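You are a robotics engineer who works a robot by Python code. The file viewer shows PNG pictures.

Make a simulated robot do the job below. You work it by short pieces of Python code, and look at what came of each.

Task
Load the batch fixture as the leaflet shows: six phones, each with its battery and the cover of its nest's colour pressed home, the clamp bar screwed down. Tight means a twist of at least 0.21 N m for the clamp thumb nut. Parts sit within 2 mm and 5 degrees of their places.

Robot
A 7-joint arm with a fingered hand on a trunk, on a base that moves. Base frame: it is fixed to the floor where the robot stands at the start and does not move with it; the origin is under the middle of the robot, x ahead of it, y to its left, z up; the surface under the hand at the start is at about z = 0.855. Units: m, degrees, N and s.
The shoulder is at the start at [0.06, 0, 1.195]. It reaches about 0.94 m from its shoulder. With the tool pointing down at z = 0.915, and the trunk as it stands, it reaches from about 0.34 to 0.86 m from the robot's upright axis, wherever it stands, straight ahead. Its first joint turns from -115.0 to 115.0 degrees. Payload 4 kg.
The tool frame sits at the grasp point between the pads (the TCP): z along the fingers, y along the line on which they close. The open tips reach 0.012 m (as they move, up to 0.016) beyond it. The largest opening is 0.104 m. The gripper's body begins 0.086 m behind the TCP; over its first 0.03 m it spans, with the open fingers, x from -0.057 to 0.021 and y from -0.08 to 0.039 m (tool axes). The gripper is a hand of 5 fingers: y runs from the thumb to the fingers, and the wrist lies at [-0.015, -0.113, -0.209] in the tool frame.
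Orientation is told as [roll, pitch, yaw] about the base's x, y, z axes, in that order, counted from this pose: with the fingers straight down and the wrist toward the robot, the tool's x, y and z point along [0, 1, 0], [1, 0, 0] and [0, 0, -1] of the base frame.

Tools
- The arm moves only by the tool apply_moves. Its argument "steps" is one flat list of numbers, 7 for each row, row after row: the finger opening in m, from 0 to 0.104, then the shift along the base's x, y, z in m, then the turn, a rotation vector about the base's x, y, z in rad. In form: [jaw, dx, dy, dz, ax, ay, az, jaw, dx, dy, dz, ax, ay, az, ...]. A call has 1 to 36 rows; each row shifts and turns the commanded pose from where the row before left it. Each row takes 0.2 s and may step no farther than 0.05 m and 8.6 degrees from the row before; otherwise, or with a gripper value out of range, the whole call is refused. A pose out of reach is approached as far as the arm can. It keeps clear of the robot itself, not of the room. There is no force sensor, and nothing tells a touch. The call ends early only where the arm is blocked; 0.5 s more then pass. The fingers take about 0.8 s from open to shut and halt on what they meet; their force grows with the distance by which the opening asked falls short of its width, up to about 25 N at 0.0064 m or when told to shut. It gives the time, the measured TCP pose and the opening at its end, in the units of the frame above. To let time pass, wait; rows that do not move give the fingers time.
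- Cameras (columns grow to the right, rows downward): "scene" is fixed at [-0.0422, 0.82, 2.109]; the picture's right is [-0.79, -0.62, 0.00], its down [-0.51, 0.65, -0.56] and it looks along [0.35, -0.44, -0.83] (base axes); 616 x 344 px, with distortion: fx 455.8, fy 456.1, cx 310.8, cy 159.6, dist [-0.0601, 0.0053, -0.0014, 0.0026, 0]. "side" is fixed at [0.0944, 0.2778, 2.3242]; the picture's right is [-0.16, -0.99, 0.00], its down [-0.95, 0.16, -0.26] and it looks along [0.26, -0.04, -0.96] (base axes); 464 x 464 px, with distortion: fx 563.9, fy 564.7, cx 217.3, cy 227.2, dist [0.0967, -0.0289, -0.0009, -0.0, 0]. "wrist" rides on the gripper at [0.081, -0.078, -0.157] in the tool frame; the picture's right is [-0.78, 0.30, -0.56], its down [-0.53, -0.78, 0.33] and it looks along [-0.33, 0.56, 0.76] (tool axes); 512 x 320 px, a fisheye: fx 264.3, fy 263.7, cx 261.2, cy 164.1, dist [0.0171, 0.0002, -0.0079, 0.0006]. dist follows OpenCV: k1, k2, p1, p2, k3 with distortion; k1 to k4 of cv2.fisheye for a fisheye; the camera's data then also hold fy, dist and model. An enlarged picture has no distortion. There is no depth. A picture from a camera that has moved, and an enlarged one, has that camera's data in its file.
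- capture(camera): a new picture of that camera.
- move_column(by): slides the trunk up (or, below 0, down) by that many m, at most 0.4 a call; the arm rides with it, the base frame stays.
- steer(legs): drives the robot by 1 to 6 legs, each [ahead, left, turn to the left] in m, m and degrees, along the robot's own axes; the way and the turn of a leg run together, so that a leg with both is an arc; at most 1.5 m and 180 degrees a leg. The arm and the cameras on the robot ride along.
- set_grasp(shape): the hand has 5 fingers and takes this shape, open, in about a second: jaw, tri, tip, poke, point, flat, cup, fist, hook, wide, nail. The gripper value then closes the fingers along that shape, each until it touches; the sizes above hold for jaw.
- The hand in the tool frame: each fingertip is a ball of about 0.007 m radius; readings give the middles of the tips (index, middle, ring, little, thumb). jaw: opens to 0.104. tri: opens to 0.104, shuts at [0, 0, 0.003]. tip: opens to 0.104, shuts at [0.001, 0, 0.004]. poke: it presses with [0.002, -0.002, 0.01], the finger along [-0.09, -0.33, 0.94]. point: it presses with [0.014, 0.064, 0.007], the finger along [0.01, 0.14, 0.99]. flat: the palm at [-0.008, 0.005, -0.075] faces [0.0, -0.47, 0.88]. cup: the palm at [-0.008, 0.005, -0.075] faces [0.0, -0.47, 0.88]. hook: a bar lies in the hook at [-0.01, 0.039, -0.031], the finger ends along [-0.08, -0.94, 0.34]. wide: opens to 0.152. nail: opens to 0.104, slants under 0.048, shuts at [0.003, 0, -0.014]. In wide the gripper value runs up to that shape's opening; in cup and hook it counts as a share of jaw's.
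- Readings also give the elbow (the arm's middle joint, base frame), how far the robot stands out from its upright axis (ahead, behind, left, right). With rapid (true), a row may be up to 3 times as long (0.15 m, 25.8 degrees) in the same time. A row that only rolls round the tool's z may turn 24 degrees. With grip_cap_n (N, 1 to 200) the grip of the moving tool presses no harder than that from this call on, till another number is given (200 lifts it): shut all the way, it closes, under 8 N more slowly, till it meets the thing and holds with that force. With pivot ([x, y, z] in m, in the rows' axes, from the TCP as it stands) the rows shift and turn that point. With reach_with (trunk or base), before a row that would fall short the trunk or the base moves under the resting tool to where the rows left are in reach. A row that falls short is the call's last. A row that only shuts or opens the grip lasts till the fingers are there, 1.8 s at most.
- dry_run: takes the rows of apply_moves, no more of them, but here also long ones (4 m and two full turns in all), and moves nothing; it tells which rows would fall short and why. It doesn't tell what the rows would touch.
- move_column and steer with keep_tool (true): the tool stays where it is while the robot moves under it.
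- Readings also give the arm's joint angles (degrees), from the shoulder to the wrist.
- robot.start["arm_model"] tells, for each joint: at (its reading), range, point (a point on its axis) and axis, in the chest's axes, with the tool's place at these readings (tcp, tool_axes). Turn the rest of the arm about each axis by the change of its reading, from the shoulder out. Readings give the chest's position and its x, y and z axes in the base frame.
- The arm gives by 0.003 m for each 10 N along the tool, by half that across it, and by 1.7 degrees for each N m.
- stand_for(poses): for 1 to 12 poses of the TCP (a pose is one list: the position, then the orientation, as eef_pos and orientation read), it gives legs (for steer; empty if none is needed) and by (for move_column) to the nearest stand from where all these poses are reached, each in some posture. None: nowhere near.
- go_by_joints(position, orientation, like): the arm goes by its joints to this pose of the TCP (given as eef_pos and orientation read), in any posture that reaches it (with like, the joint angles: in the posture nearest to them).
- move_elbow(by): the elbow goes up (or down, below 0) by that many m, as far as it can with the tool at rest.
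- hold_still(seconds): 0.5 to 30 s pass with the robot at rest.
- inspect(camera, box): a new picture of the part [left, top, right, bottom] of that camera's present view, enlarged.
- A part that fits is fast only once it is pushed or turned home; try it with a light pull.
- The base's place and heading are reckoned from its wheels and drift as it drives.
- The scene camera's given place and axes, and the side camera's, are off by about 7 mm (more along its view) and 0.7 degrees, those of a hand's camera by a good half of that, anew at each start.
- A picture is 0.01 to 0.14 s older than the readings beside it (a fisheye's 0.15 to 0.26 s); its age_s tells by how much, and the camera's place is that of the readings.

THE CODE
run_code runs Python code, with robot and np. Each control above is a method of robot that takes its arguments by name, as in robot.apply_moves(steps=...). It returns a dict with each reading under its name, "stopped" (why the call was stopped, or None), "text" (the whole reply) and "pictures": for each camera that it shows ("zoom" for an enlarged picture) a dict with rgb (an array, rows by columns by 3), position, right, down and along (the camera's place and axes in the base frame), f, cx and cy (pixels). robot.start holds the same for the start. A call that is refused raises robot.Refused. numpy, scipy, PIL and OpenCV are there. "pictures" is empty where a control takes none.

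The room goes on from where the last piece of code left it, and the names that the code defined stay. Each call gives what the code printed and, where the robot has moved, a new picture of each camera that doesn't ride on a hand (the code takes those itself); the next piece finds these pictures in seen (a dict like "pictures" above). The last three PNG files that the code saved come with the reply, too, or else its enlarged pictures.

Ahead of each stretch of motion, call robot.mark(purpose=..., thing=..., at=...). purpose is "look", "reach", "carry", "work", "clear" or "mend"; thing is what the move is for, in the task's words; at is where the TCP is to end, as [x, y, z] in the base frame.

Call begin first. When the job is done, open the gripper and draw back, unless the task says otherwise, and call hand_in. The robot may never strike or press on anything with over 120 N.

Request:
begin()

```text
The code runs in /workdir/runs/start0.
t: 0.0
eef_pos: [0.4797, -0.1562, 1.1834]
orientation: [0.0, 0.1, 0.0]
gripper_width: 0.1035
shape: jaw
fingertips: [[0.0059, 0.0584, 0.0026], [-0.0119, 0.0586, 0.0036], [-0.0279, 0.0589, 0.0007], [-0.0438, 0.0571, -0.0187], [0.0, -0.0586, 0.0027]]
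joint angles: [20.4, 5.7, -9.5, 110.0, 32.4, 35.5, -51.4]
elbow: [0.0912, -0.0111, 1.5444]
trunk travel left (down, up): [-0.775, 0.215]
robot x, y, heading: [-0.002, 0.0031, -0.1]
stands out: [0.556, 0.276, 0.276, 0.276]
chest position: [0.0007, -0.0001, 1.1955]
chest axes: [[1.0, 0.0, -0.0008], [0.0, 1.0, -0.0002], [0.0008, 0.0002, 1.0]]
at 0 s; pictures: scene, side
```

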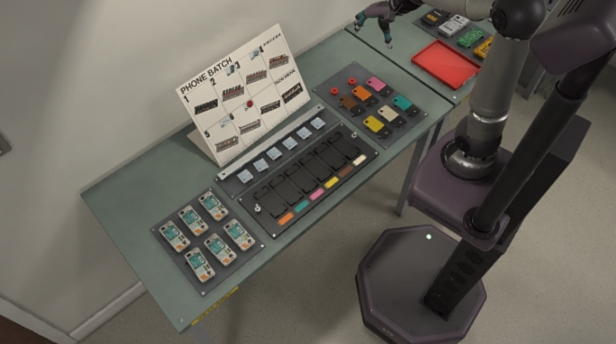

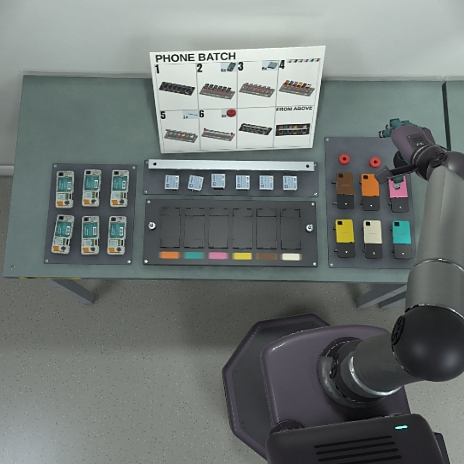

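```python
print(robot.start.keys())
print(robot.start['arm_model'])
r=robot.inspect(camera='side',box=[145,40,330,160]);print(r['text']); print({k:v for k,v in r['pictures']['zoom'].items() if k!='rgb'}, r['pictures']['zoom']['rgb'].shape)
r=robot.inspect(camera='scene',box=[170,15,320,175]);print(r['text'])
```

```text
dict_keys(['stopped', 'text', 't', 'eef_pos', 'orientation', 'gripper_width', 'shape', 'fingertips', 'joint angles', 'elbow', 'trunk travel left (down, up)', 'robot x, y, heading', 'stands out', 'chest position', 'chest axes', 'pictures', 'arm_model'])
{'at': [20.36, 5.66, -9.48, 109.98, 32.43, 35.55, -51.38], 'range': [[-112.0, 112.0], [-18.0, 155.0], [-147.0, 147.0], [2.0, 152.0], [-164.0, 164.0], [-115.0, 115.0], [-172.0, 172.0]], 'point': [[0.0591, -0.0003, -0.0998], [0.059, -0.0003, 0.0002], [0.0686, -0.0039, 0.1047], [0.091, -0.0124, 0.3485], [0.1784, -0.0632, 0.3002], [0.364, -0.1714, 0.1977], [0.4061, -0.1713, 0.1418]], 'axis': [[0.0008, 0.0002, -1.0], [0.3479, 0.9375, 0.0005], [0.0916, -0.0345, 0.9952], [0.4968, 0.8677, -0.0156], [0.7798, -0.4543, -0.4308], [0.6236, 0.6241, 0.4708], [0.6024, 0.0, -0.7982]], 'slides': [False, False, False, False, False, False, False], 'tcp': [0.4776, -0.1563, -0.0114], 'tool_axes': [[0.0, 1.0, 0.0001], [1.0, 0.0, 0.0008], [0.0008, 0.0001, -1.0]]}
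2.52 times; it has an f, cx and cy of its own
{'position': array([0.0944, 0.2778, 2.3242]), 'right': array([-0.1619, -0.9868,  0.    ]), 'down': array([-0.9521,  0.1562, -0.263 ]), 'along': array([ 0.2596, -0.0426, -0.9648]), 'f': 1420.6, 'cx': 181.5, 'cy': 548.8, 'age_s': 0.094} (464, 464, 3)
2.14 times; it has an f, cx and cy of its own
at 0 s; pictures: 002_zoom.png, 003_zoom.png
```

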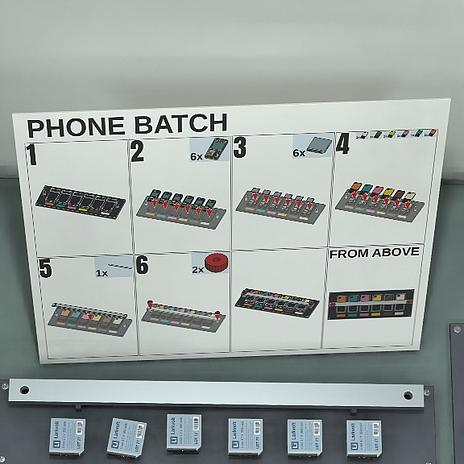

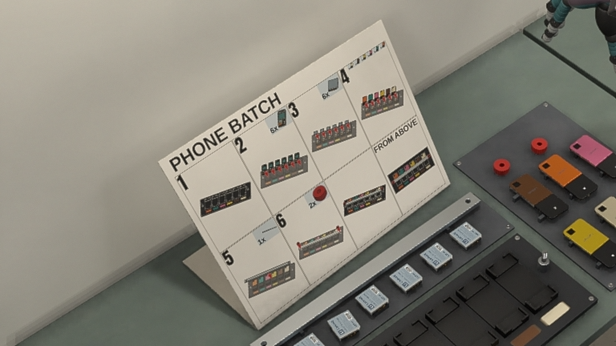

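```python
from PIL import Image
import cv2
def zoom(cam,box,name=None,scale=2):
    r=robot.inspect(camera=cam,box=box)
    z=r['pictures']['zoom']
    if name:
        im=Image.fromarray(z['rgb']); im=im.resize((im.width*scale,im.height*scale),Image.LANCZOS); im.save(name)
    return z
zoom('side',[152,58,238,112],'a.png')
zoom('side',[236,54,322,108],'b.png')
zoom('side',[155,98,241,152],'c.png')
```

```text
at 0 s; pictures: a.png, b.png, c.png
```

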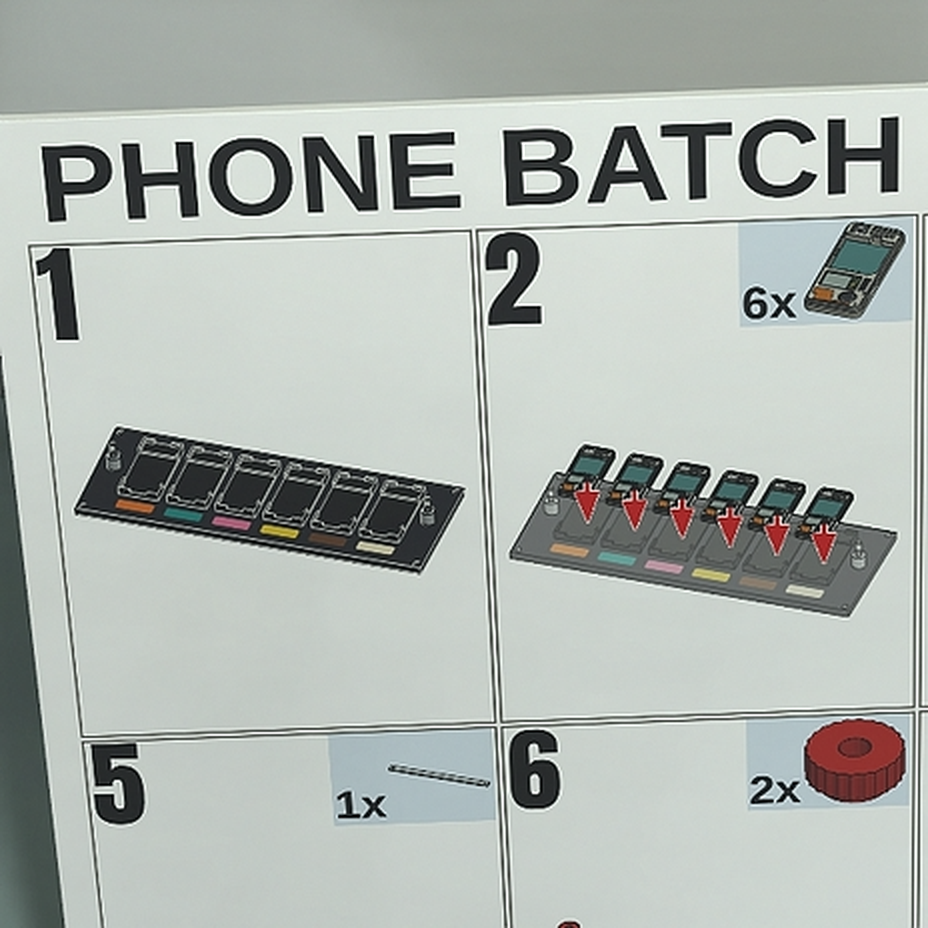

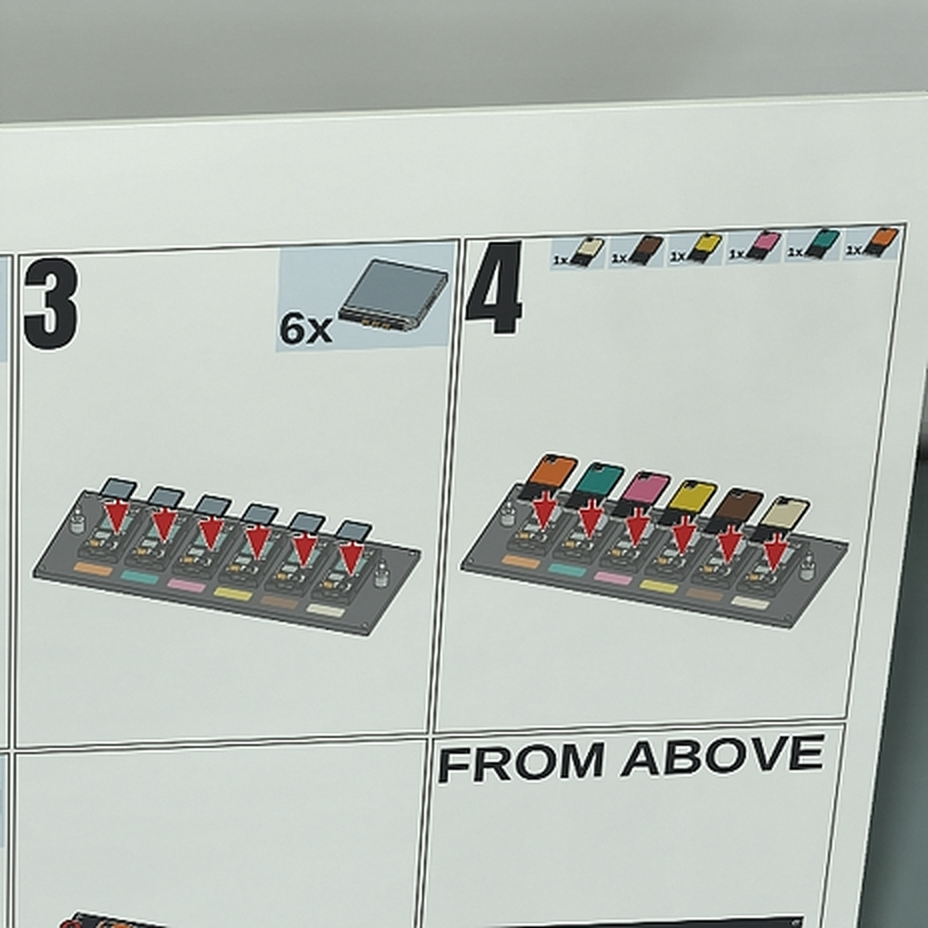

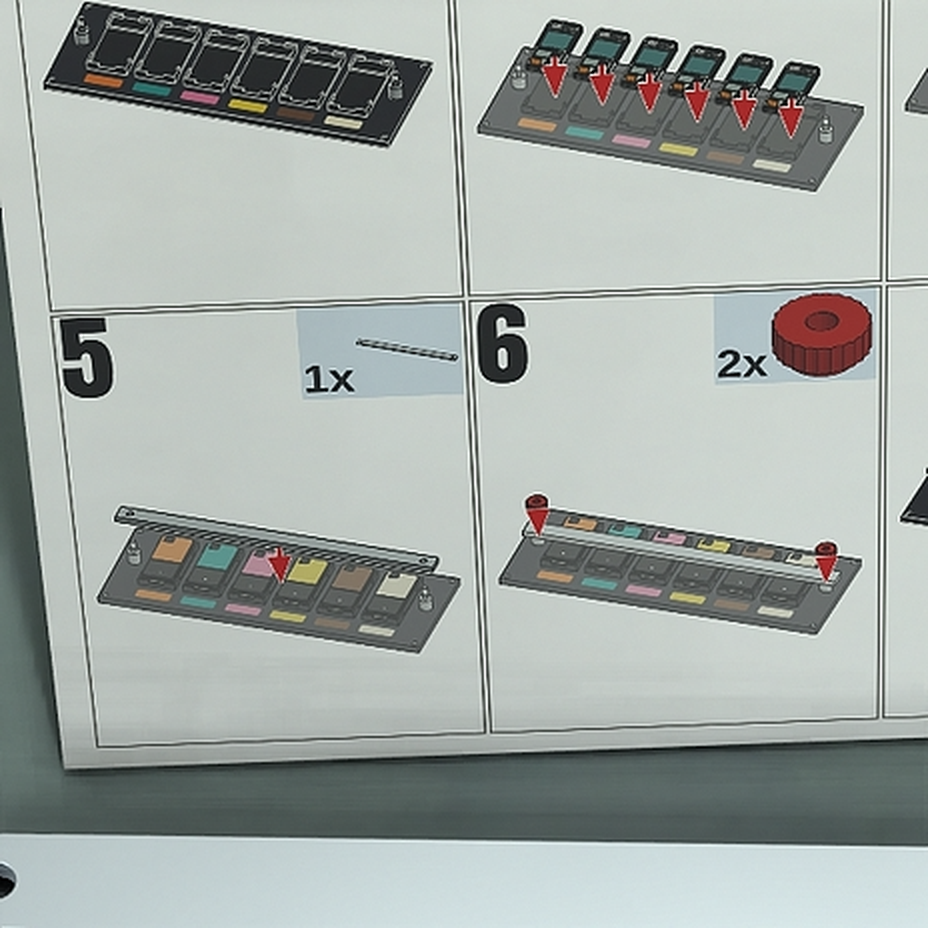

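```python
zoom('side',[238,98,316,152],'a.png')
zoom('side',[45,160,140,265],'b.png')
zoom('side',[320,135,420,270],'c.png')
```

```text
at 0 s; pictures: a.png, b.png, c.png
```

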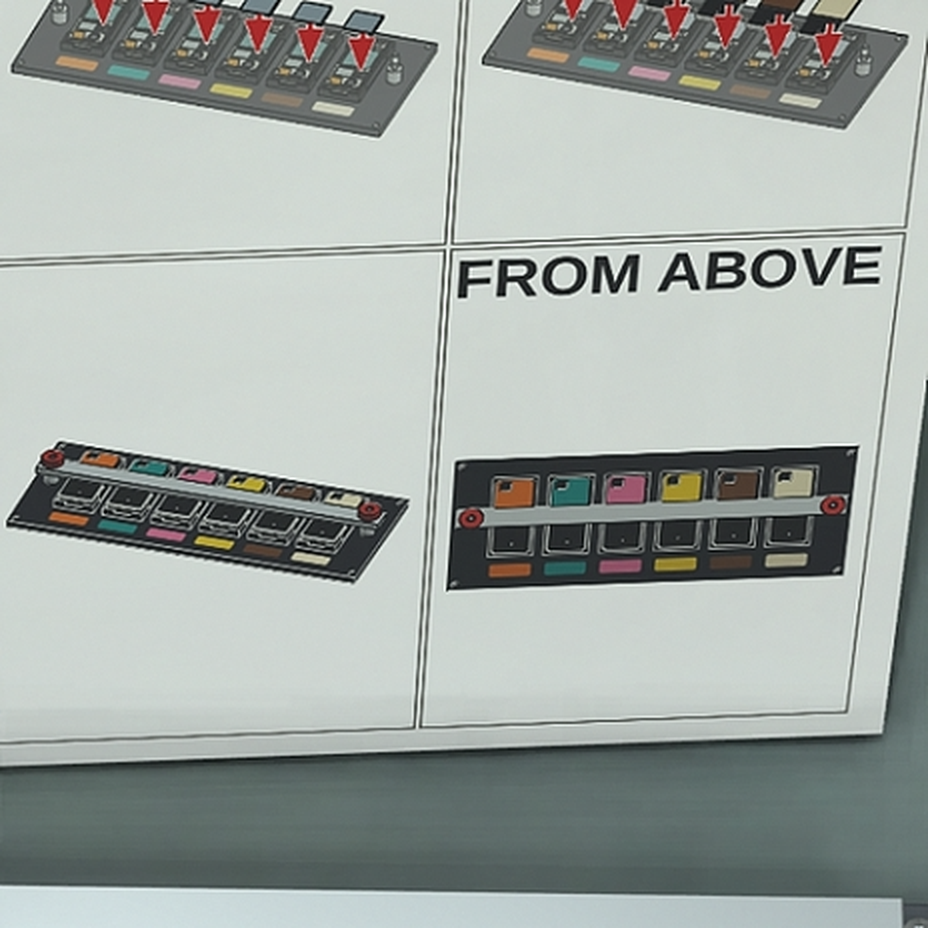

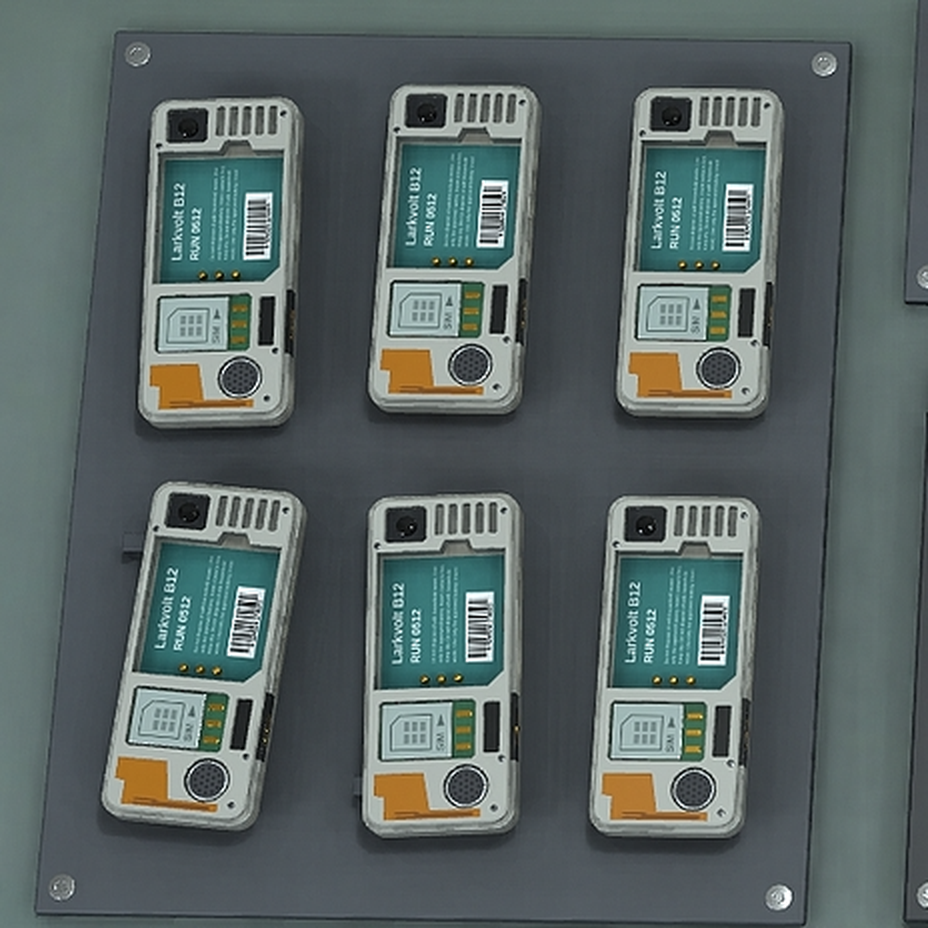

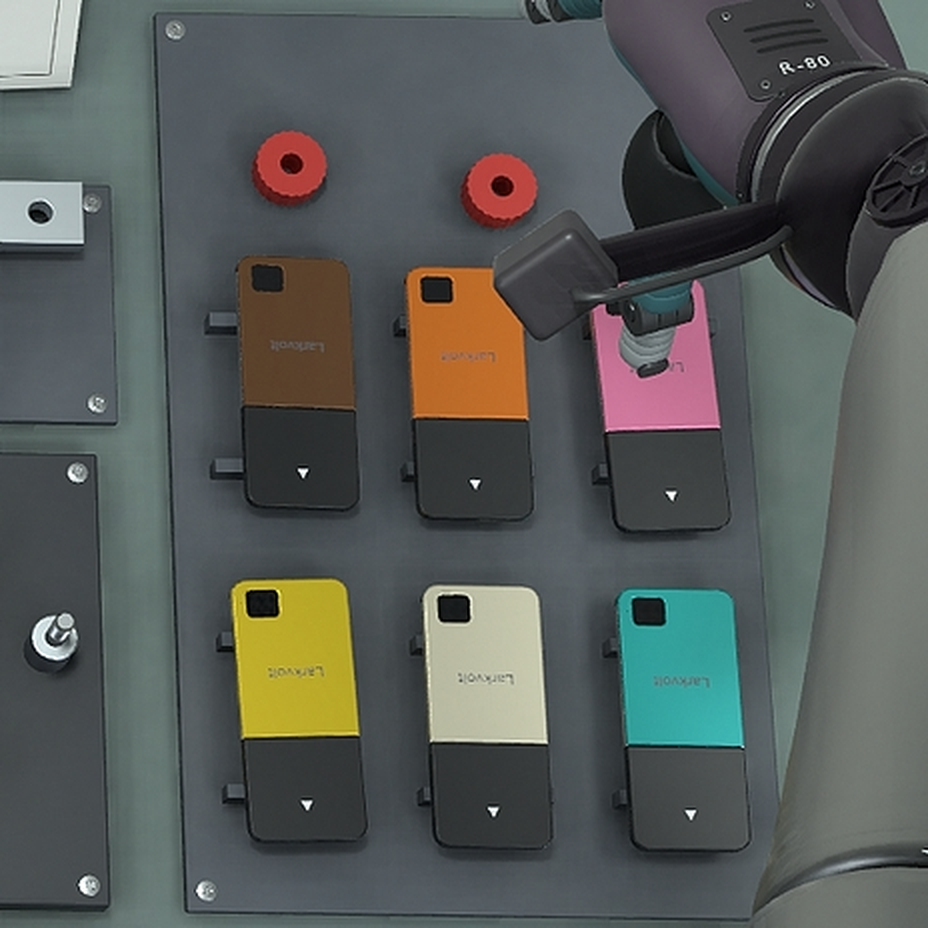

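```python
zoom('side',[140,155,235,270],'a.png')
zoom('side',[228,155,323,270],'b.png')
zoom('scene',[205,100,385,245],'c.png')
```

```text
at 0 s; pictures: a.png, b.png, c.png
```

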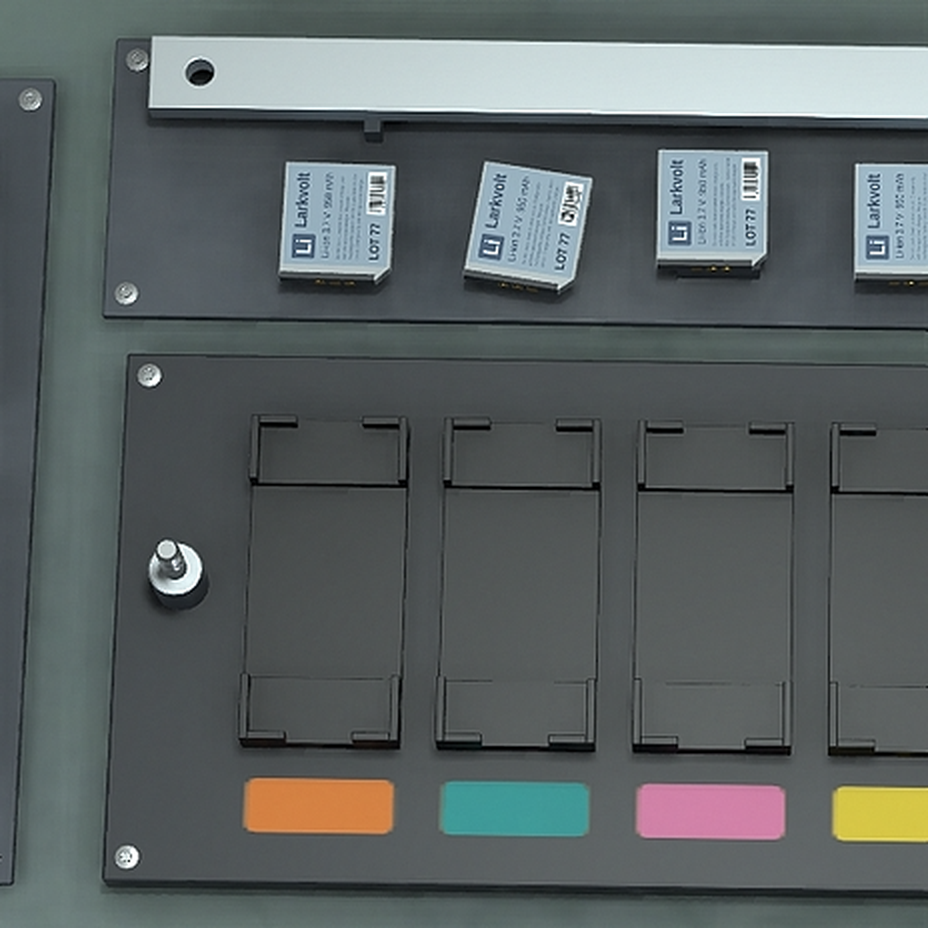

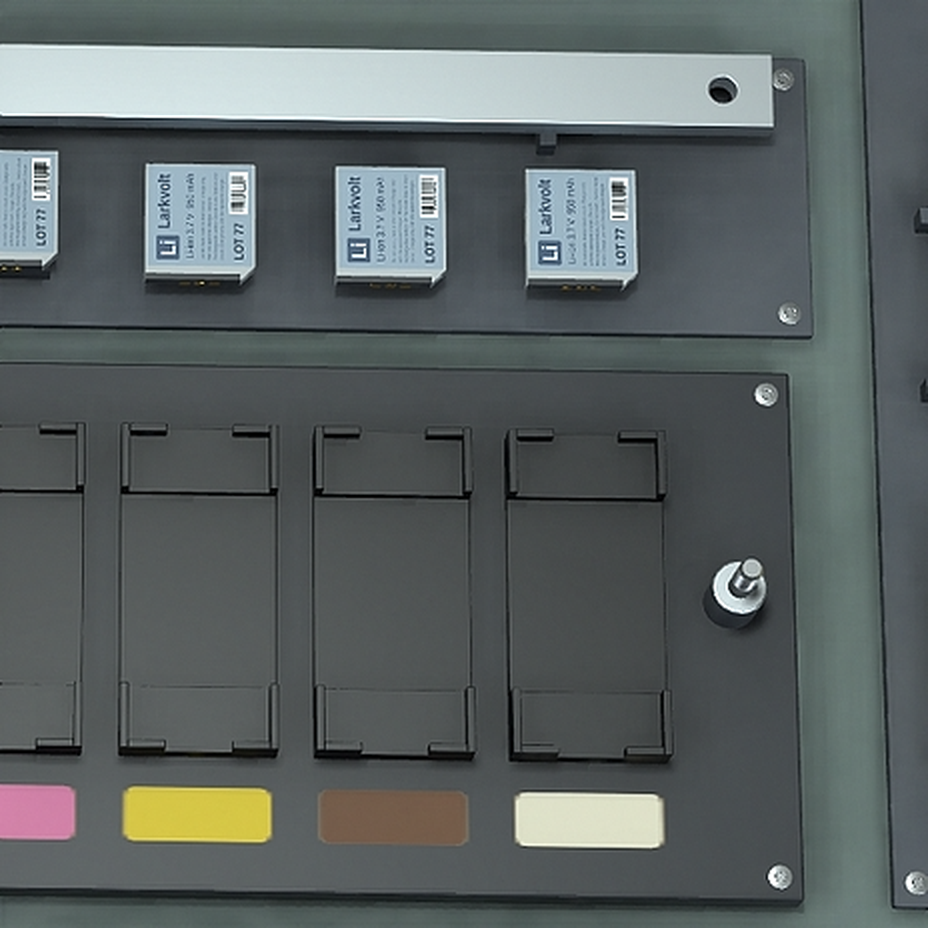

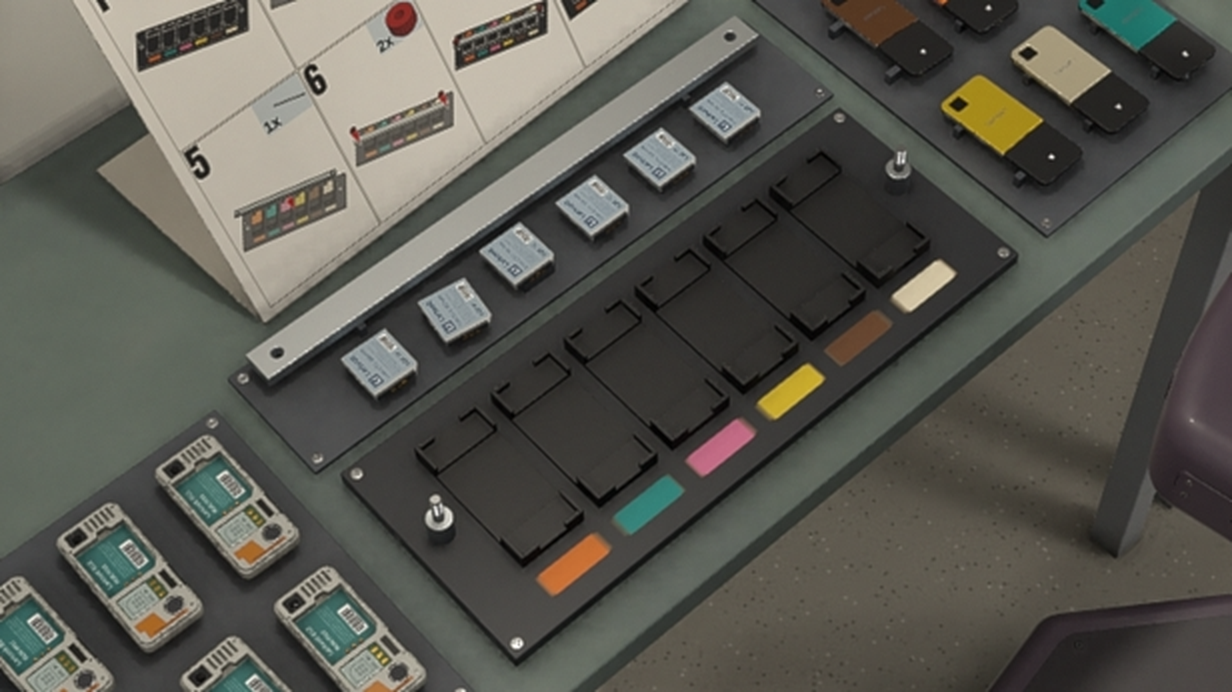

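```python
import pickle, time
from scipy.spatial.transform import Rotation as Rot
from scipy.optimize import least_squares
np.set_printoptions(precision=4,suppress=True,linewidth=150)
def camR(p): 
    R=np.array([p['right'],p['down'],p['along']]).T
    u,s,vt=np.linalg.svd(R); return u@vt
r=robot.capture(camera='wrist'); print(r['text']); w=r['pictures']['wrist']; print({k:v for k,v in w.items() if k!='rgb'})
Image.fromarray(w['rgb']).resize((1024,640),Image.LANCZOS).save('a.png')
print({k:v for k,v in robot.start['pictures']['side'].items() if k!='rgb'})
print({k:v for k,v in robot.start['pictures']['scene'].items() if k!='rgb'})
zoom('scene',[340,0,440,56],'b.png')
zoom('side',[365,105,445,185],'c.png')
```

```text
taken
{'position': array([ 0.4022, -0.0757,  1.3387]), 'right': array([ 0.296 , -0.7765,  0.5562]), 'down': array([-0.778 , -0.5338, -0.331 ]), 'along': array([ 0.554 , -0.3348, -0.7622]), 'f': 264.3, 'cx': 261.2, 'cy': 164.1, 'fy': 263.7, 'dist': array([ 0.0171,  0.0002, -0.0079,  0.0006]), 'model': 'fisheye', 'age_s': 0.234}
{'position': array([0.0944, 0.2778, 2.3242]), 'right': array([-0.1619, -0.9868,  0.    ]), 'down': array([-0.9521,  0.1562, -0.263 ]), 'along': array([ 0.2596, -0.0426, -0.9648]), 'f': 563.9, 'cx': 217.3, 'cy': 227.2, 'fy': 564.7, 'dist': array([ 0.0967, -0.0289, -0.0009, -0.    ,  0.    ]), 'model': 'radial', 'age_s': 0.094}
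{'position': array([-0.0422,  0.82  ,  2.109 ]), 'right': array([-0.7879, -0.6158,  0.    ]), 'down': array([-0.5083,  0.6503, -0.5646]), 'along': array([ 0.3477, -0.4448, -0.8254]), 'f': 455.8, 'cx': 310.8, 'cy': 159.6, 'fy': 456.1, 'dist': array([-0.0601,  0.0053, -0.0014,  0.0026,  0.    ]), 'model': 'radial', 'age_s': 0.124}
at 0 s; pictures: a.png, b.png, c.png
```

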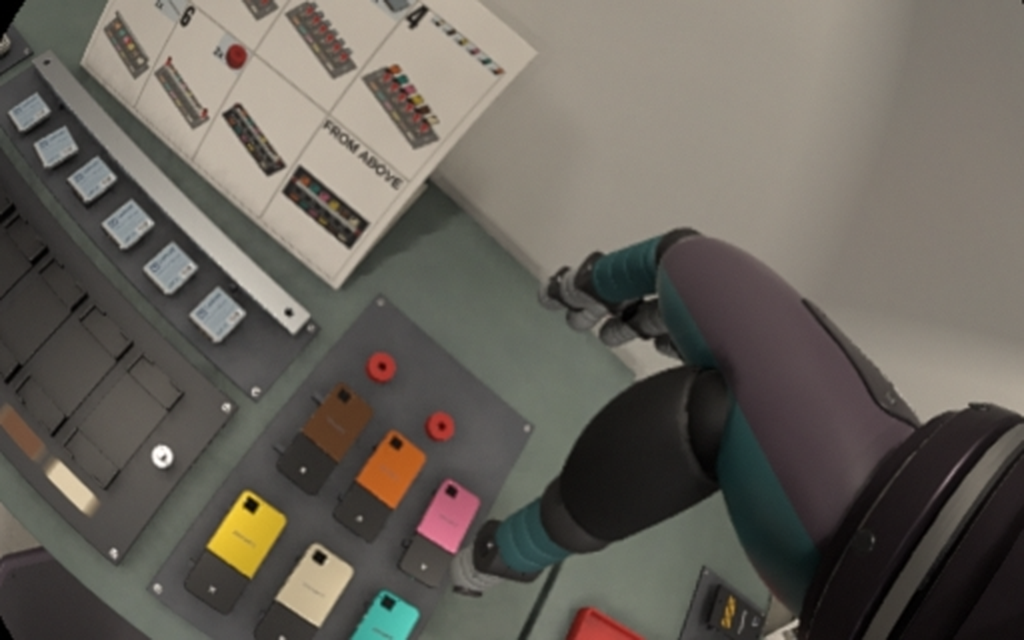

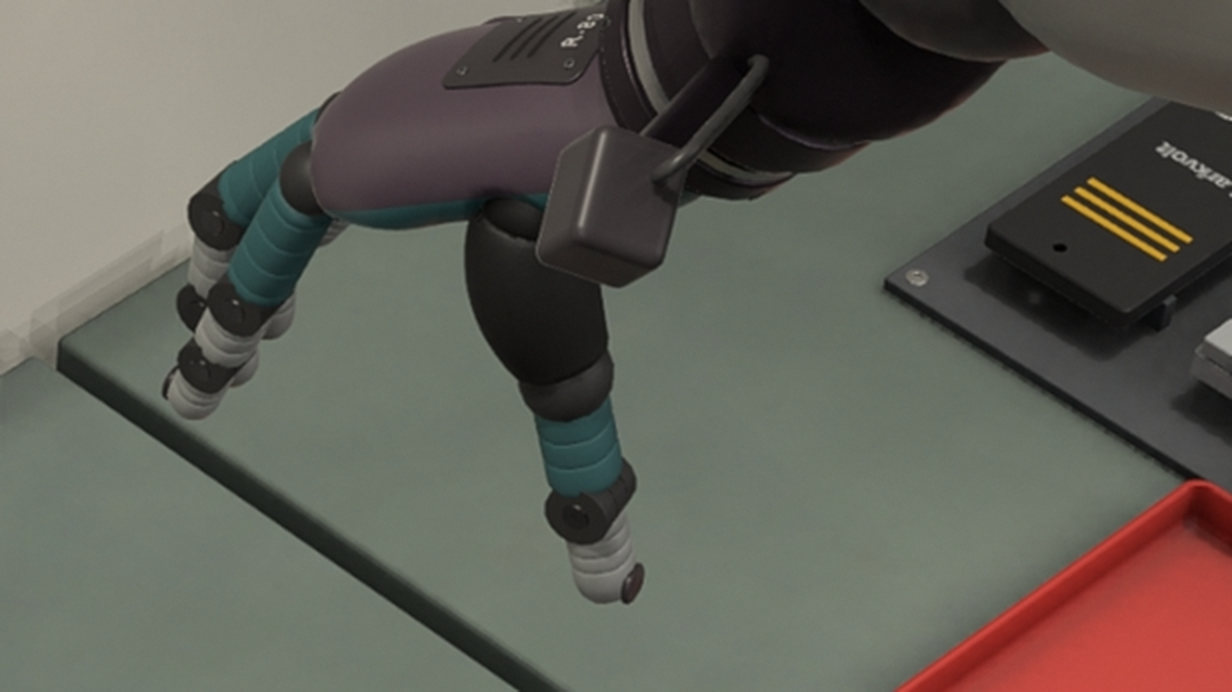

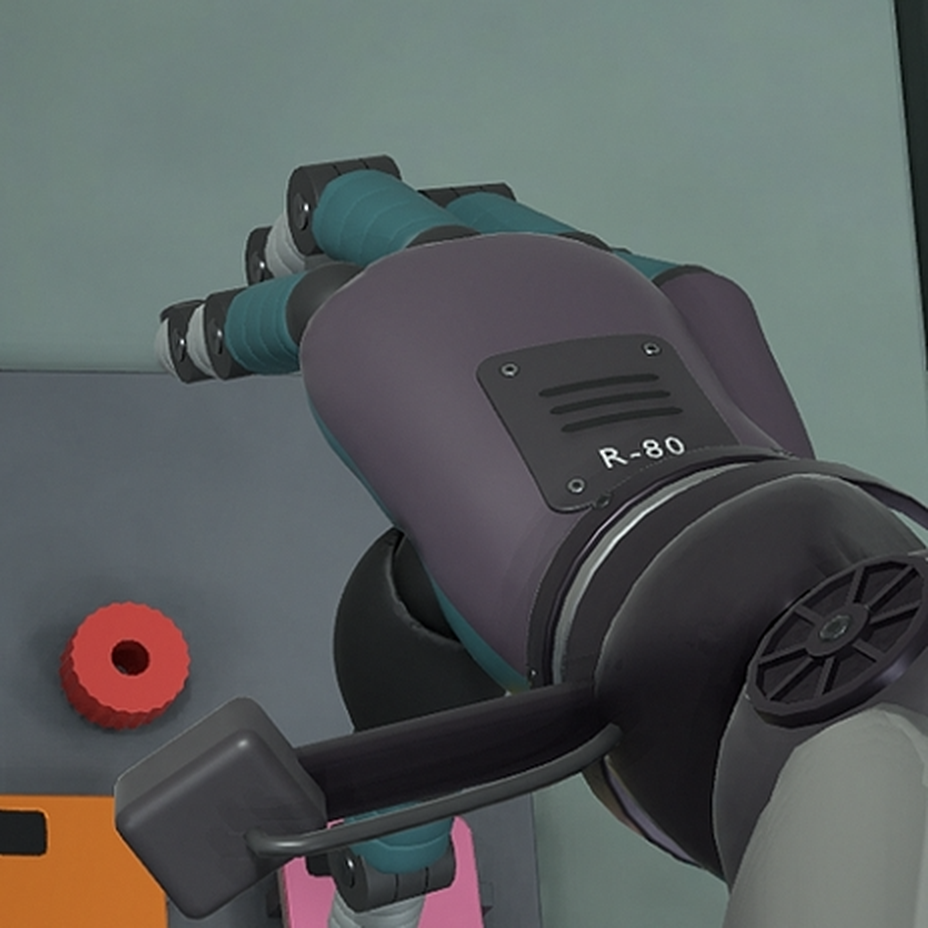

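```python
def ray_raw(p,uv):
    uv=np.array(uv,float).reshape(-1,2)
    fy=p.get('fy',p['f'])
    K=np.array([[p['f'],0,p['cx']],[0,fy,p['cy']],[0,0,1]])
    if p.get('model')=='fisheye':
        n=cv2.fisheye.undistortPoints(uv.reshape(-1,1,2),K,np.array(p['dist'])).reshape(-1,2)
    elif 'dist' in p:
        n=cv2.undistortPoints(uv.reshape(-1,1,2),K,np.array(p['dist'])).reshape(-1,2)
    else:
        n=(uv-[p['cx'],p['cy']])/p['f']
    d=np.c_[n,np.ones(len(n))]
    return d/np.linalg.norm(d,axis=1)[:,None]
def proj_cam(p,Xc):
    Xc=np.array(Xc,float).reshape(-1,3)
    fy=p.get('fy',p['f'])
    if p.get('model')=='fisheye':
        r=np.hypot(Xc[:,0],Xc[:,1]); th=np.arctan2(r,Xc[:,2]); k=p['dist']
        td=th*(1+k[0]*th**2+k[1]*th**4+k[2]*th**6+k[3]*th**8)
        s=td/np.maximum(r,1e-12)
        return np.c_[p['f']*Xc[:,0]*s+p['cx'],fy*Xc[:,1]*s+p['cy']]
    x=Xc[:,0]/Xc[:,2];y=Xc[:,1]/Xc[:,2]
    if 'dist' in p:
        k1,k2,p1,p2,k3=p['dist']; r2=x*x+y*y; c=1+k1*r2+k2*r2**2+k3*r2**3
        x,y=x*c+2*p1*x*y+p2*(r2+2*x*x), y*c+p1*(r2+2*y*y)+2*p2*x*y
    return np.c_[p['f']*x+p['cx'],fy*y+p['cy']]
def proj0(p,X):
    return proj_cam(p,(np.array(X,float).reshape(-1,3)-p['position'])@camR(p))
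def plane0(p,uv,z):
    d=ray_raw(p,uv)@camR(p).T
    t=(z-p['position'][2])/d[:,2]
    return p['position']+d*t[:,None]
S0=robot.start['pictures']['side']; C0=robot.start['pictures']['scene']; W0=w
side_px={'Pfl':(54,166),'Pfr':(135,167),'Pnl':(46,260),'Pnr':(130,261),'Bfl':(146.5,162.5),'Bfr':(315,165),'Bnl':(145.5,191),'Bnr':(315.5,194),
'Ffl':(148.5,201.5),'Ffr':(313,204),'Fnl':(146,261),'Fnr':(314.5,264),'Cfl':(328,139),'Cnl':(332,264.5)}
LM0={k:plane0(S0,v,0.862)[0] for k,v in side_px.items()}
for k,v in LM0.items(): print(k,v,proj0(C0,v),proj0(W0,v))
z=zoom('wrist',[80,140,200,215],'a.png'); print({k:v for k,v in z.items() if k!='rgb'},z['rgb'].shape)
z=zoom('scene',[225,175,325,231],'b.png'); print({k:v for k,v in z.items() if k!='rgb'},z['rgb'].shape)
```

```text
Pfl [0.7317 0.6273 0.862 ] [[150.9871 219.9339]] [[ -8.7617 -14.7782]]
Pfr [0.6941 0.4095 0.862 ] [[209.6683 178.9979]] [[18.0696 20.7263]]
Pnl [0.4725 0.6711 0.862 ] [[199.8389 281.9539]] [[-81.1466  41.6205]]
Pnr [0.434  0.4555 0.862 ] [[260.4176 234.9223]] [[-68.7976  89.9781]]
Bfl [0.7022 0.3765 0.862 ] [[215.0565 170.9657]] [[27.9113 24.2119]]
Bfr [ 0.6194 -0.0815  0.862 ] [[320.1327  99.6073]] [[159.3788 159.9316]]
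Bnl [0.6204 0.3901 0.862 ] [[230.2631 187.0514]] [[-0.9124 42.8798]]
Bnr [ 0.5368 -0.0657  0.862 ] [[335.8593 112.9367]] [[130.9419 190.7326]]
Ffl [0.5893 0.386  0.862 ] [[238.244  191.3761]] [[-9.9374 52.5893]]
Ffr [ 0.51   -0.0532  0.862 ] [[339.8921 118.662 ]] [[117.7796 199.4576]]
Fnl [0.4271 0.414  0.862 ] [[271.2083 226.3223]] [[-64.2917 101.5273]]
Fnr [ 0.3474 -0.023   0.862 ] [[373.6302 147.0922]] [[ 59.0612 271.9648]]
Cfl [ 0.689  -0.1326  0.862 ] [[313.6594  82.9672]] [[196.129  147.4402]]
Cnl [ 0.3387 -0.0679  0.862 ] [[383.0109 139.9665]] [[ 80.4102 290.3855]]
{'position': array([ 0.4022, -0.0757,  1.3387]), 'right': array([ 0.296 , -0.7765,  0.5562]), 'down': array([-0.778 , -0.5338, -0.331 ]), 'along': array([ 0.554 , -0.3348, -0.7622]), 'f': 873.3, 'cx': 717.8, 'cy': 202.0, 'age_s': 0.234} (512, 512, 3)
{'position': array([-0.0422,  0.82  ,  2.109 ]), 'right': array([-0.7879, -0.6158,  0.    ]), 'down': array([-0.5083,  0.6503, -0.5646]), 'along': array([ 0.3477, -0.4448, -0.8254]), 'f': 2794.1, 'cx': 528.8, 'cy': -94.0, 'age_s': 0.124} (346, 616, 3)
at 0 s; pictures: a.png, b.png
```

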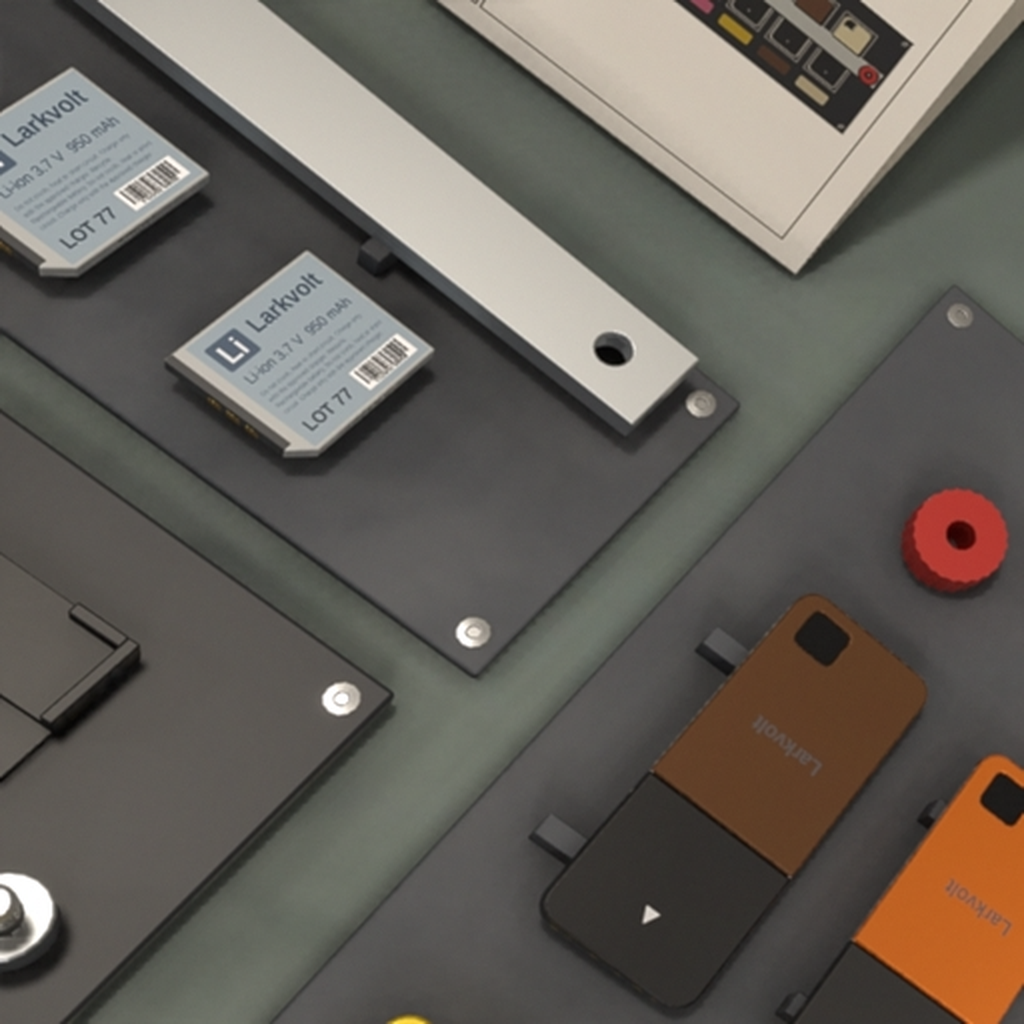

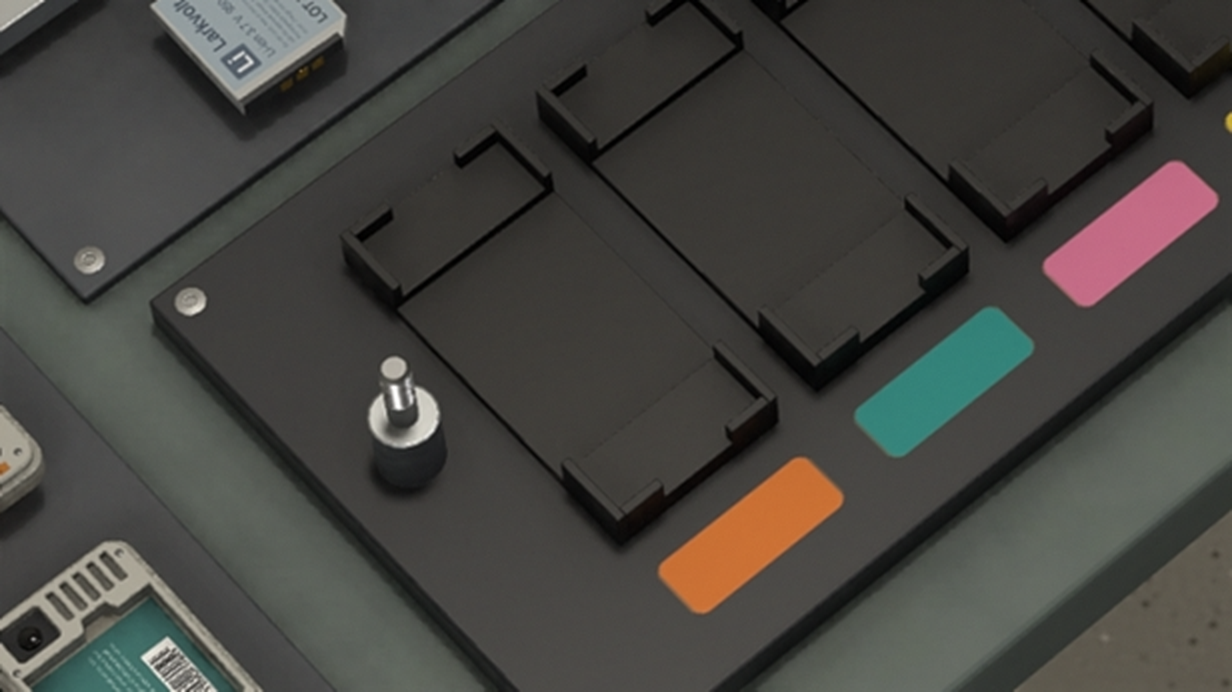

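```python
SZ={'side':(464,464),'scene':(616,344),'wrist':(512,320)}
def zoom_px(cam,uv,times=6):
    W,H=SZ[cam]; w_=W/times; h_=(W/times if cam!='scene' else H/times)
    if cam=='wrist': h_=H/times
    l=np.clip(uv[0]-w_/2,0,W-w_); t=np.clip(uv[1]-h_/2,0,H-h_)
    return robot.inspect(camera=cam,box=[float(l),float(t),float(l+w_),float(t+h_)])['pictures']['zoom']
def find_screw(z,uv0,rad_px,search):
    g=cv2.cvtColor(z['rgb'],cv2.COLOR_RGB2GRAY).astype(np.float32)
    g=np.minimum(g, np.minimum(z['rgb'][...,0],z['rgb'][...,2]).astype(np.float32)+10)
    H,W=g.shape
    r=rad_px
    d=cv2.GaussianBlur(g,(0,0),r*0.6)-cv2.GaussianBlur(g,(0,0),r*1.3)
    yy,xx=np.mgrid[:H,:W]
    d[(xx-uv0[0])**2+(yy-uv0[1])**2>search**2]=-1e9
    y,x=np.unravel_index(np.argmax(d),d.shape)
    # edge-based ellipse fit
    gs=cv2.GaussianBlur(g,(0,0),0.7)
    c=np.array([x,y],float)
    from scipy.ndimage import map_coordinates
    for it in range(3):
        pts=[]
        for a in np.linspace(0,2*np.pi,48,endpoint=False):
            rr=np.arange(0.5*r,1.45*r,0.1)
            v=map_coordinates(gs,[c[1]+rr*np.sin(a),c[0]+rr*np.cos(a)],order=1,mode='nearest')
            dv=np.gradient(v); i=np.argmin(dv)
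            pts.append(c+rr[i]*np.array([np.cos(a),np.sin(a)]))
        pts=np.array(pts,np.float32)
        for k in range(2):
            e=cv2.fitEllipse(pts); 
            cc=np.array(e[0]); A=np.radians(e[2]); Rm=np.array([[np.cos(A),np.sin(A)],[-np.sin(A),np.cos(A)]])
            q=(pts-cc)@Rm.T/(np.array(e[1])/2); res=np.abs(np.linalg.norm(q,axis=1)-1)
            pts=pts[res<=np.quantile(res,0.85)]
        c=cc
    return c,e
def montage(ims,name,cols=6,size=150):
    rows=(len(ims)+cols-1)//cols
    M=np.zeros((rows*size,cols*size,3),np.uint8)
    for i,im in enumerate(ims):
        M[(i//cols)*size:(i//cols+1)*size,(i%cols)*size:(i%cols+1)*size]=cv2.resize(im,(size,size),interpolation=cv2.INTER_CUBIC)
    Image.fromarray(M).save(name)
def crop_mark(z,c,e,r,label):
    s=150/(2*r)
    M=np.array([[s,0,75-s*c[0]],[0,s,75-s*c[1]]])
    im=cv2.warpAffine(z['rgb'],M,(150,150),flags=cv2.INTER_CUBIC)
    if e is not None: cv2.ellipse(im,((75,75),(e[1][0]*s,e[1][1]*s),e[2]),(255,0,0),1)
    cv2.putText(im,label,(2,14),0,0.45,(255,255,0),1)
    return im
LM0['Cfr']=plane0(W0,(264,214),0.862)[0]
OBS=[]; ims=[]
for cam,P in (('side',S0),('scene',C0),('wrist',W0)):
    for k,X in LM0.items():
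        uv=proj0(P,X)[0]
        W,H=SZ[cam]
        if not(15<uv[0]<W-5 and 15<uv[1]<H-5): continue
        if cam=='side' and k=='Cfr': continue
        z=zoom_px(cam,uv)
        u=proj0(z,X)[0]; Xc=(X-z['position'])@camR(z); dist=Xc[2]
        r=0.0042*z['f']/dist
        c,e=find_screw(z,u,r,{'side':20,'scene':50,'wrist':50}[cam])
        OBS.append(dict(cam=cam,name=k,ray=ray_raw(z,c)[0],pos=z['position'],R=camR(z),f=z['f']))
        ims.append(crop_mark(z,c,e,r*3,cam+' '+k))
montage(ims,'a.png',cols=8)
```

```text
at 0 s; pictures: a.png
```

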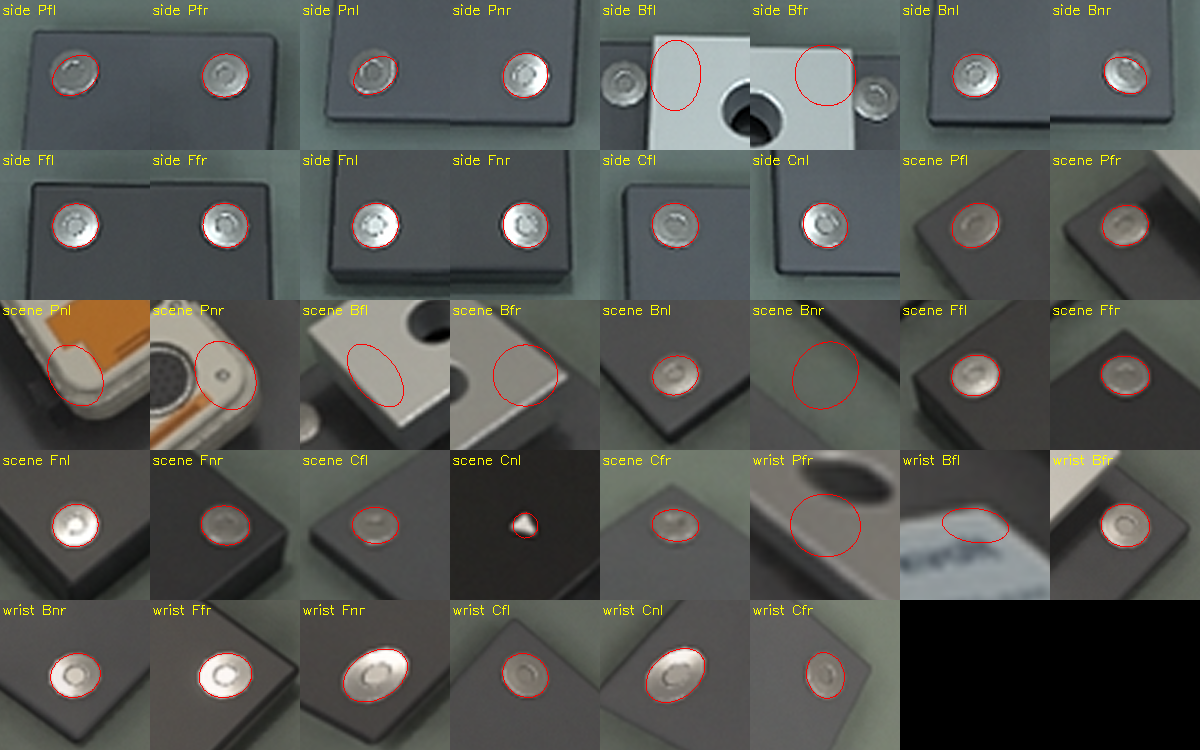

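```python
from scipy.ndimage import map_coordinates
bad={('side','Bfl'),('side','Bfr'),('scene','Pnl'),('scene','Pnr'),('scene','Bfl'),('scene','Bfr'),('scene','Bnr'),('scene','Cnl'),('wrist','Pfr'),('wrist','Bfl')}
OBS=[o for o in OBS if (o['cam'],o['name']) not in bad]
for o in OBS: o['view']=0
CAL={c:np.zeros(6) for c in SZ}
LM={k:v.copy() for k,v in LM0.items()}
def cpose(cam,pos,R,cal=None):
    c=(cal or CAL)[cam]
    return pos+R@c[:3], R@Rot.from_rotvec(c[3:]).as_matrix()
def camname(p):
    if np.allclose(p['position'],S0['position'],atol=1e-3): return 'side'
    if np.allclose(p['position'],C0['position'],atol=1e-3): return 'scene'
    return 'wrist'
def pose(p): return cpose(camname(p),np.array(p['position']),camR(p))
def proj(p,X):
    pos,R=pose(p); return proj_cam(p,(np.array(X,float).reshape(-1,3)-pos)@R)
def plane(p,uv,z):
    pos,R=pose(p); d=ray_raw(p,uv)@R.T
    return pos+d*((z-pos[2])/d[:,2])[:,None]
def ba0():
    names=list(LM); 
    x0=np.r_[CAL['side'],CAL['scene'],CAL['wrist'],np.concatenate([LM[n][:2] for n in names]),LM['Pfl'][2],LM['Ffl'][2]]
    def un(x):
        cal={'side':x[:6],'scene':x[6:12],'wrist':x[12:18]}
        lm={n:np.r_[x[18+2*i:20+2*i],x[-1] if n[0]=='F' else x[-2]] for i,n in enumerate(names)}
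        return cal,lm
    def f(x):
        cal,lm=un(x); res=[]
        for o in OBS:
            pos,R=cpose(o['cam'],o['pos'],o['R'],cal)
            v=(lm[o['name']]-pos)@R; d=np.linalg.norm(v)
            res+=list(np.cross(v/d,o['ray'])*d/0.0002)
        for c,(sp,sr) in {'side':(.007,.7),'scene':(.007,.7),'wrist':(.004,.4)}.items():
            res+=list(cal[c][:3]/sp*1.5)+list(cal[c][3:]/np.radians(sr)*1.5)
        for n in names: res+=list((lm[n]-LM0[n])/0.1)
        return np.array(res)
    s=least_squares(f,x0,x_scale=0.001)
    cal,lm=un(s.x); CAL.update(cal); LM.update(lm)
    r=s.fun[:3*len(OBS)].reshape(-1,3)*0.2
    return np.linalg.norm(r,axis=1)
e=ba0(); print(e); print(CAL); print(LM)
```

```text
[ 3.7461 11.2427  0.0004  0.0003  4.0153  0.9081  1.4992  0.7313  1.4573  0.8765  0.851   1.3939  3.9874 12.1099  4.3806  1.5777  0.7411  1.4857
  0.6404  2.9872  1.2773  0.0004  0.8765  1.1457  1.3567  1.7211  1.3825  1.1752]
{'side': array([ 0.0252, -0.0379,  0.0851, -0.0522, -0.0143, -0.0154]), 'scene': array([ 0.0018, -0.0411,  0.1011, -0.0019,  0.0225, -0.0157]), 'wrist': array([-0.014 , -0.0055, -0.063 ,  0.0099, -0.0189, -0.0084])}
{'Pfl': array([0.6269, 0.5779, 0.9721]), 'Pfr': array([0.5998, 0.3807, 0.9721]), 'Pnl': array([0.4052, 0.6126, 0.9721]), 'Pnr': array([0.376 , 0.429 , 0.9721]), 'Bfl': array([0.7022, 0.3765, 0.9721]), 'Bfr': array([ 0.5413, -0.0354,  0.9721]), 'Bnl': array([0.535 , 0.3748, 0.9721]), 'Bnr': array([ 0.471 , -0.024 ,  0.9721]), 'Ffl': array([0.5121, 0.3692, 0.9662]), 'Ffr': array([ 0.4496, -0.0128,  0.9662]), 'Fnl': array([0.3723, 0.3922, 0.9662]), 'Fnr': array([0.3093, 0.0086, 0.9662]), 'Cfl': array([ 0.5993, -0.0733,  0.9721]), 'Cnl': array([ 0.303 , -0.0296,  0.9721]), 'Cfr': array([ 0.57  , -0.2525,  0.9721])}
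at 0 s; pictures: none, as the robot has not moved
```

```python
for o in OBS:
    if (o['cam'],o['name'])==('scene','Pfr'): o['name']='Bfl'
CAL={c:np.zeros(6) for c in SZ}; LM={k:v.copy() for k,v in LM0.items()}
e=ba0(); print(e); print(CAL); print(LM)
```

```text
[0.0964 0.0001 0.0001 0.0001 0.0969 0.2937 0.034  0.1033 0.1432 0.0289 0.1436 0.0157 0.1072 0.0001 0.0998 0.0329 0.1496 0.1578 0.0352 0.1164 0.0417
 0.     0.282  0.1628 0.0124 0.1042 0.0157 0.0388]
{'side': array([-0.0009,  0.0008, -0.006 , -0.0093, -0.002 , -0.0078]), 'scene': array([-0.0011, -0.0051,  0.0046,  0.0021, -0.0002,  0.0014]), 'wrist': array([-0.0018,  0.0005,  0.0002,  0.0004, -0.001 ,  0.0013])}
{'Pfl': array([0.7197, 0.6362, 0.8474]), 'Pfr': array([0.6835, 0.4228, 0.8474]), 'Pnl': array([0.4559, 0.6806, 0.8474]), 'Pnr': array([0.42  , 0.4676, 0.8474]), 'Bfl': array([0.692 , 0.3844, 0.8474]), 'Bfr': array([ 0.613 , -0.0777,  0.8474]), 'Bnl': array([0.6083, 0.3987, 0.8474]), 'Bnr': array([ 0.5287, -0.0634,  0.8474]), 'Ffl': array([0.5757, 0.3939, 0.8547]), 'Ffr': array([ 0.4998, -0.0483,  0.8547]), 'Fnl': array([0.4121, 0.4218, 0.8547]), 'Fnr': array([ 0.3364, -0.0204,  0.8547]), 'Cfl': array([ 0.6817, -0.1266,  0.8474]), 'Cnl': array([ 0.3286, -0.0661,  0.8474]), 'Cfr': array([ 0.645 , -0.3397,  0.8474])}
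at 0 s; pictures: none, as the robot has not moved
```

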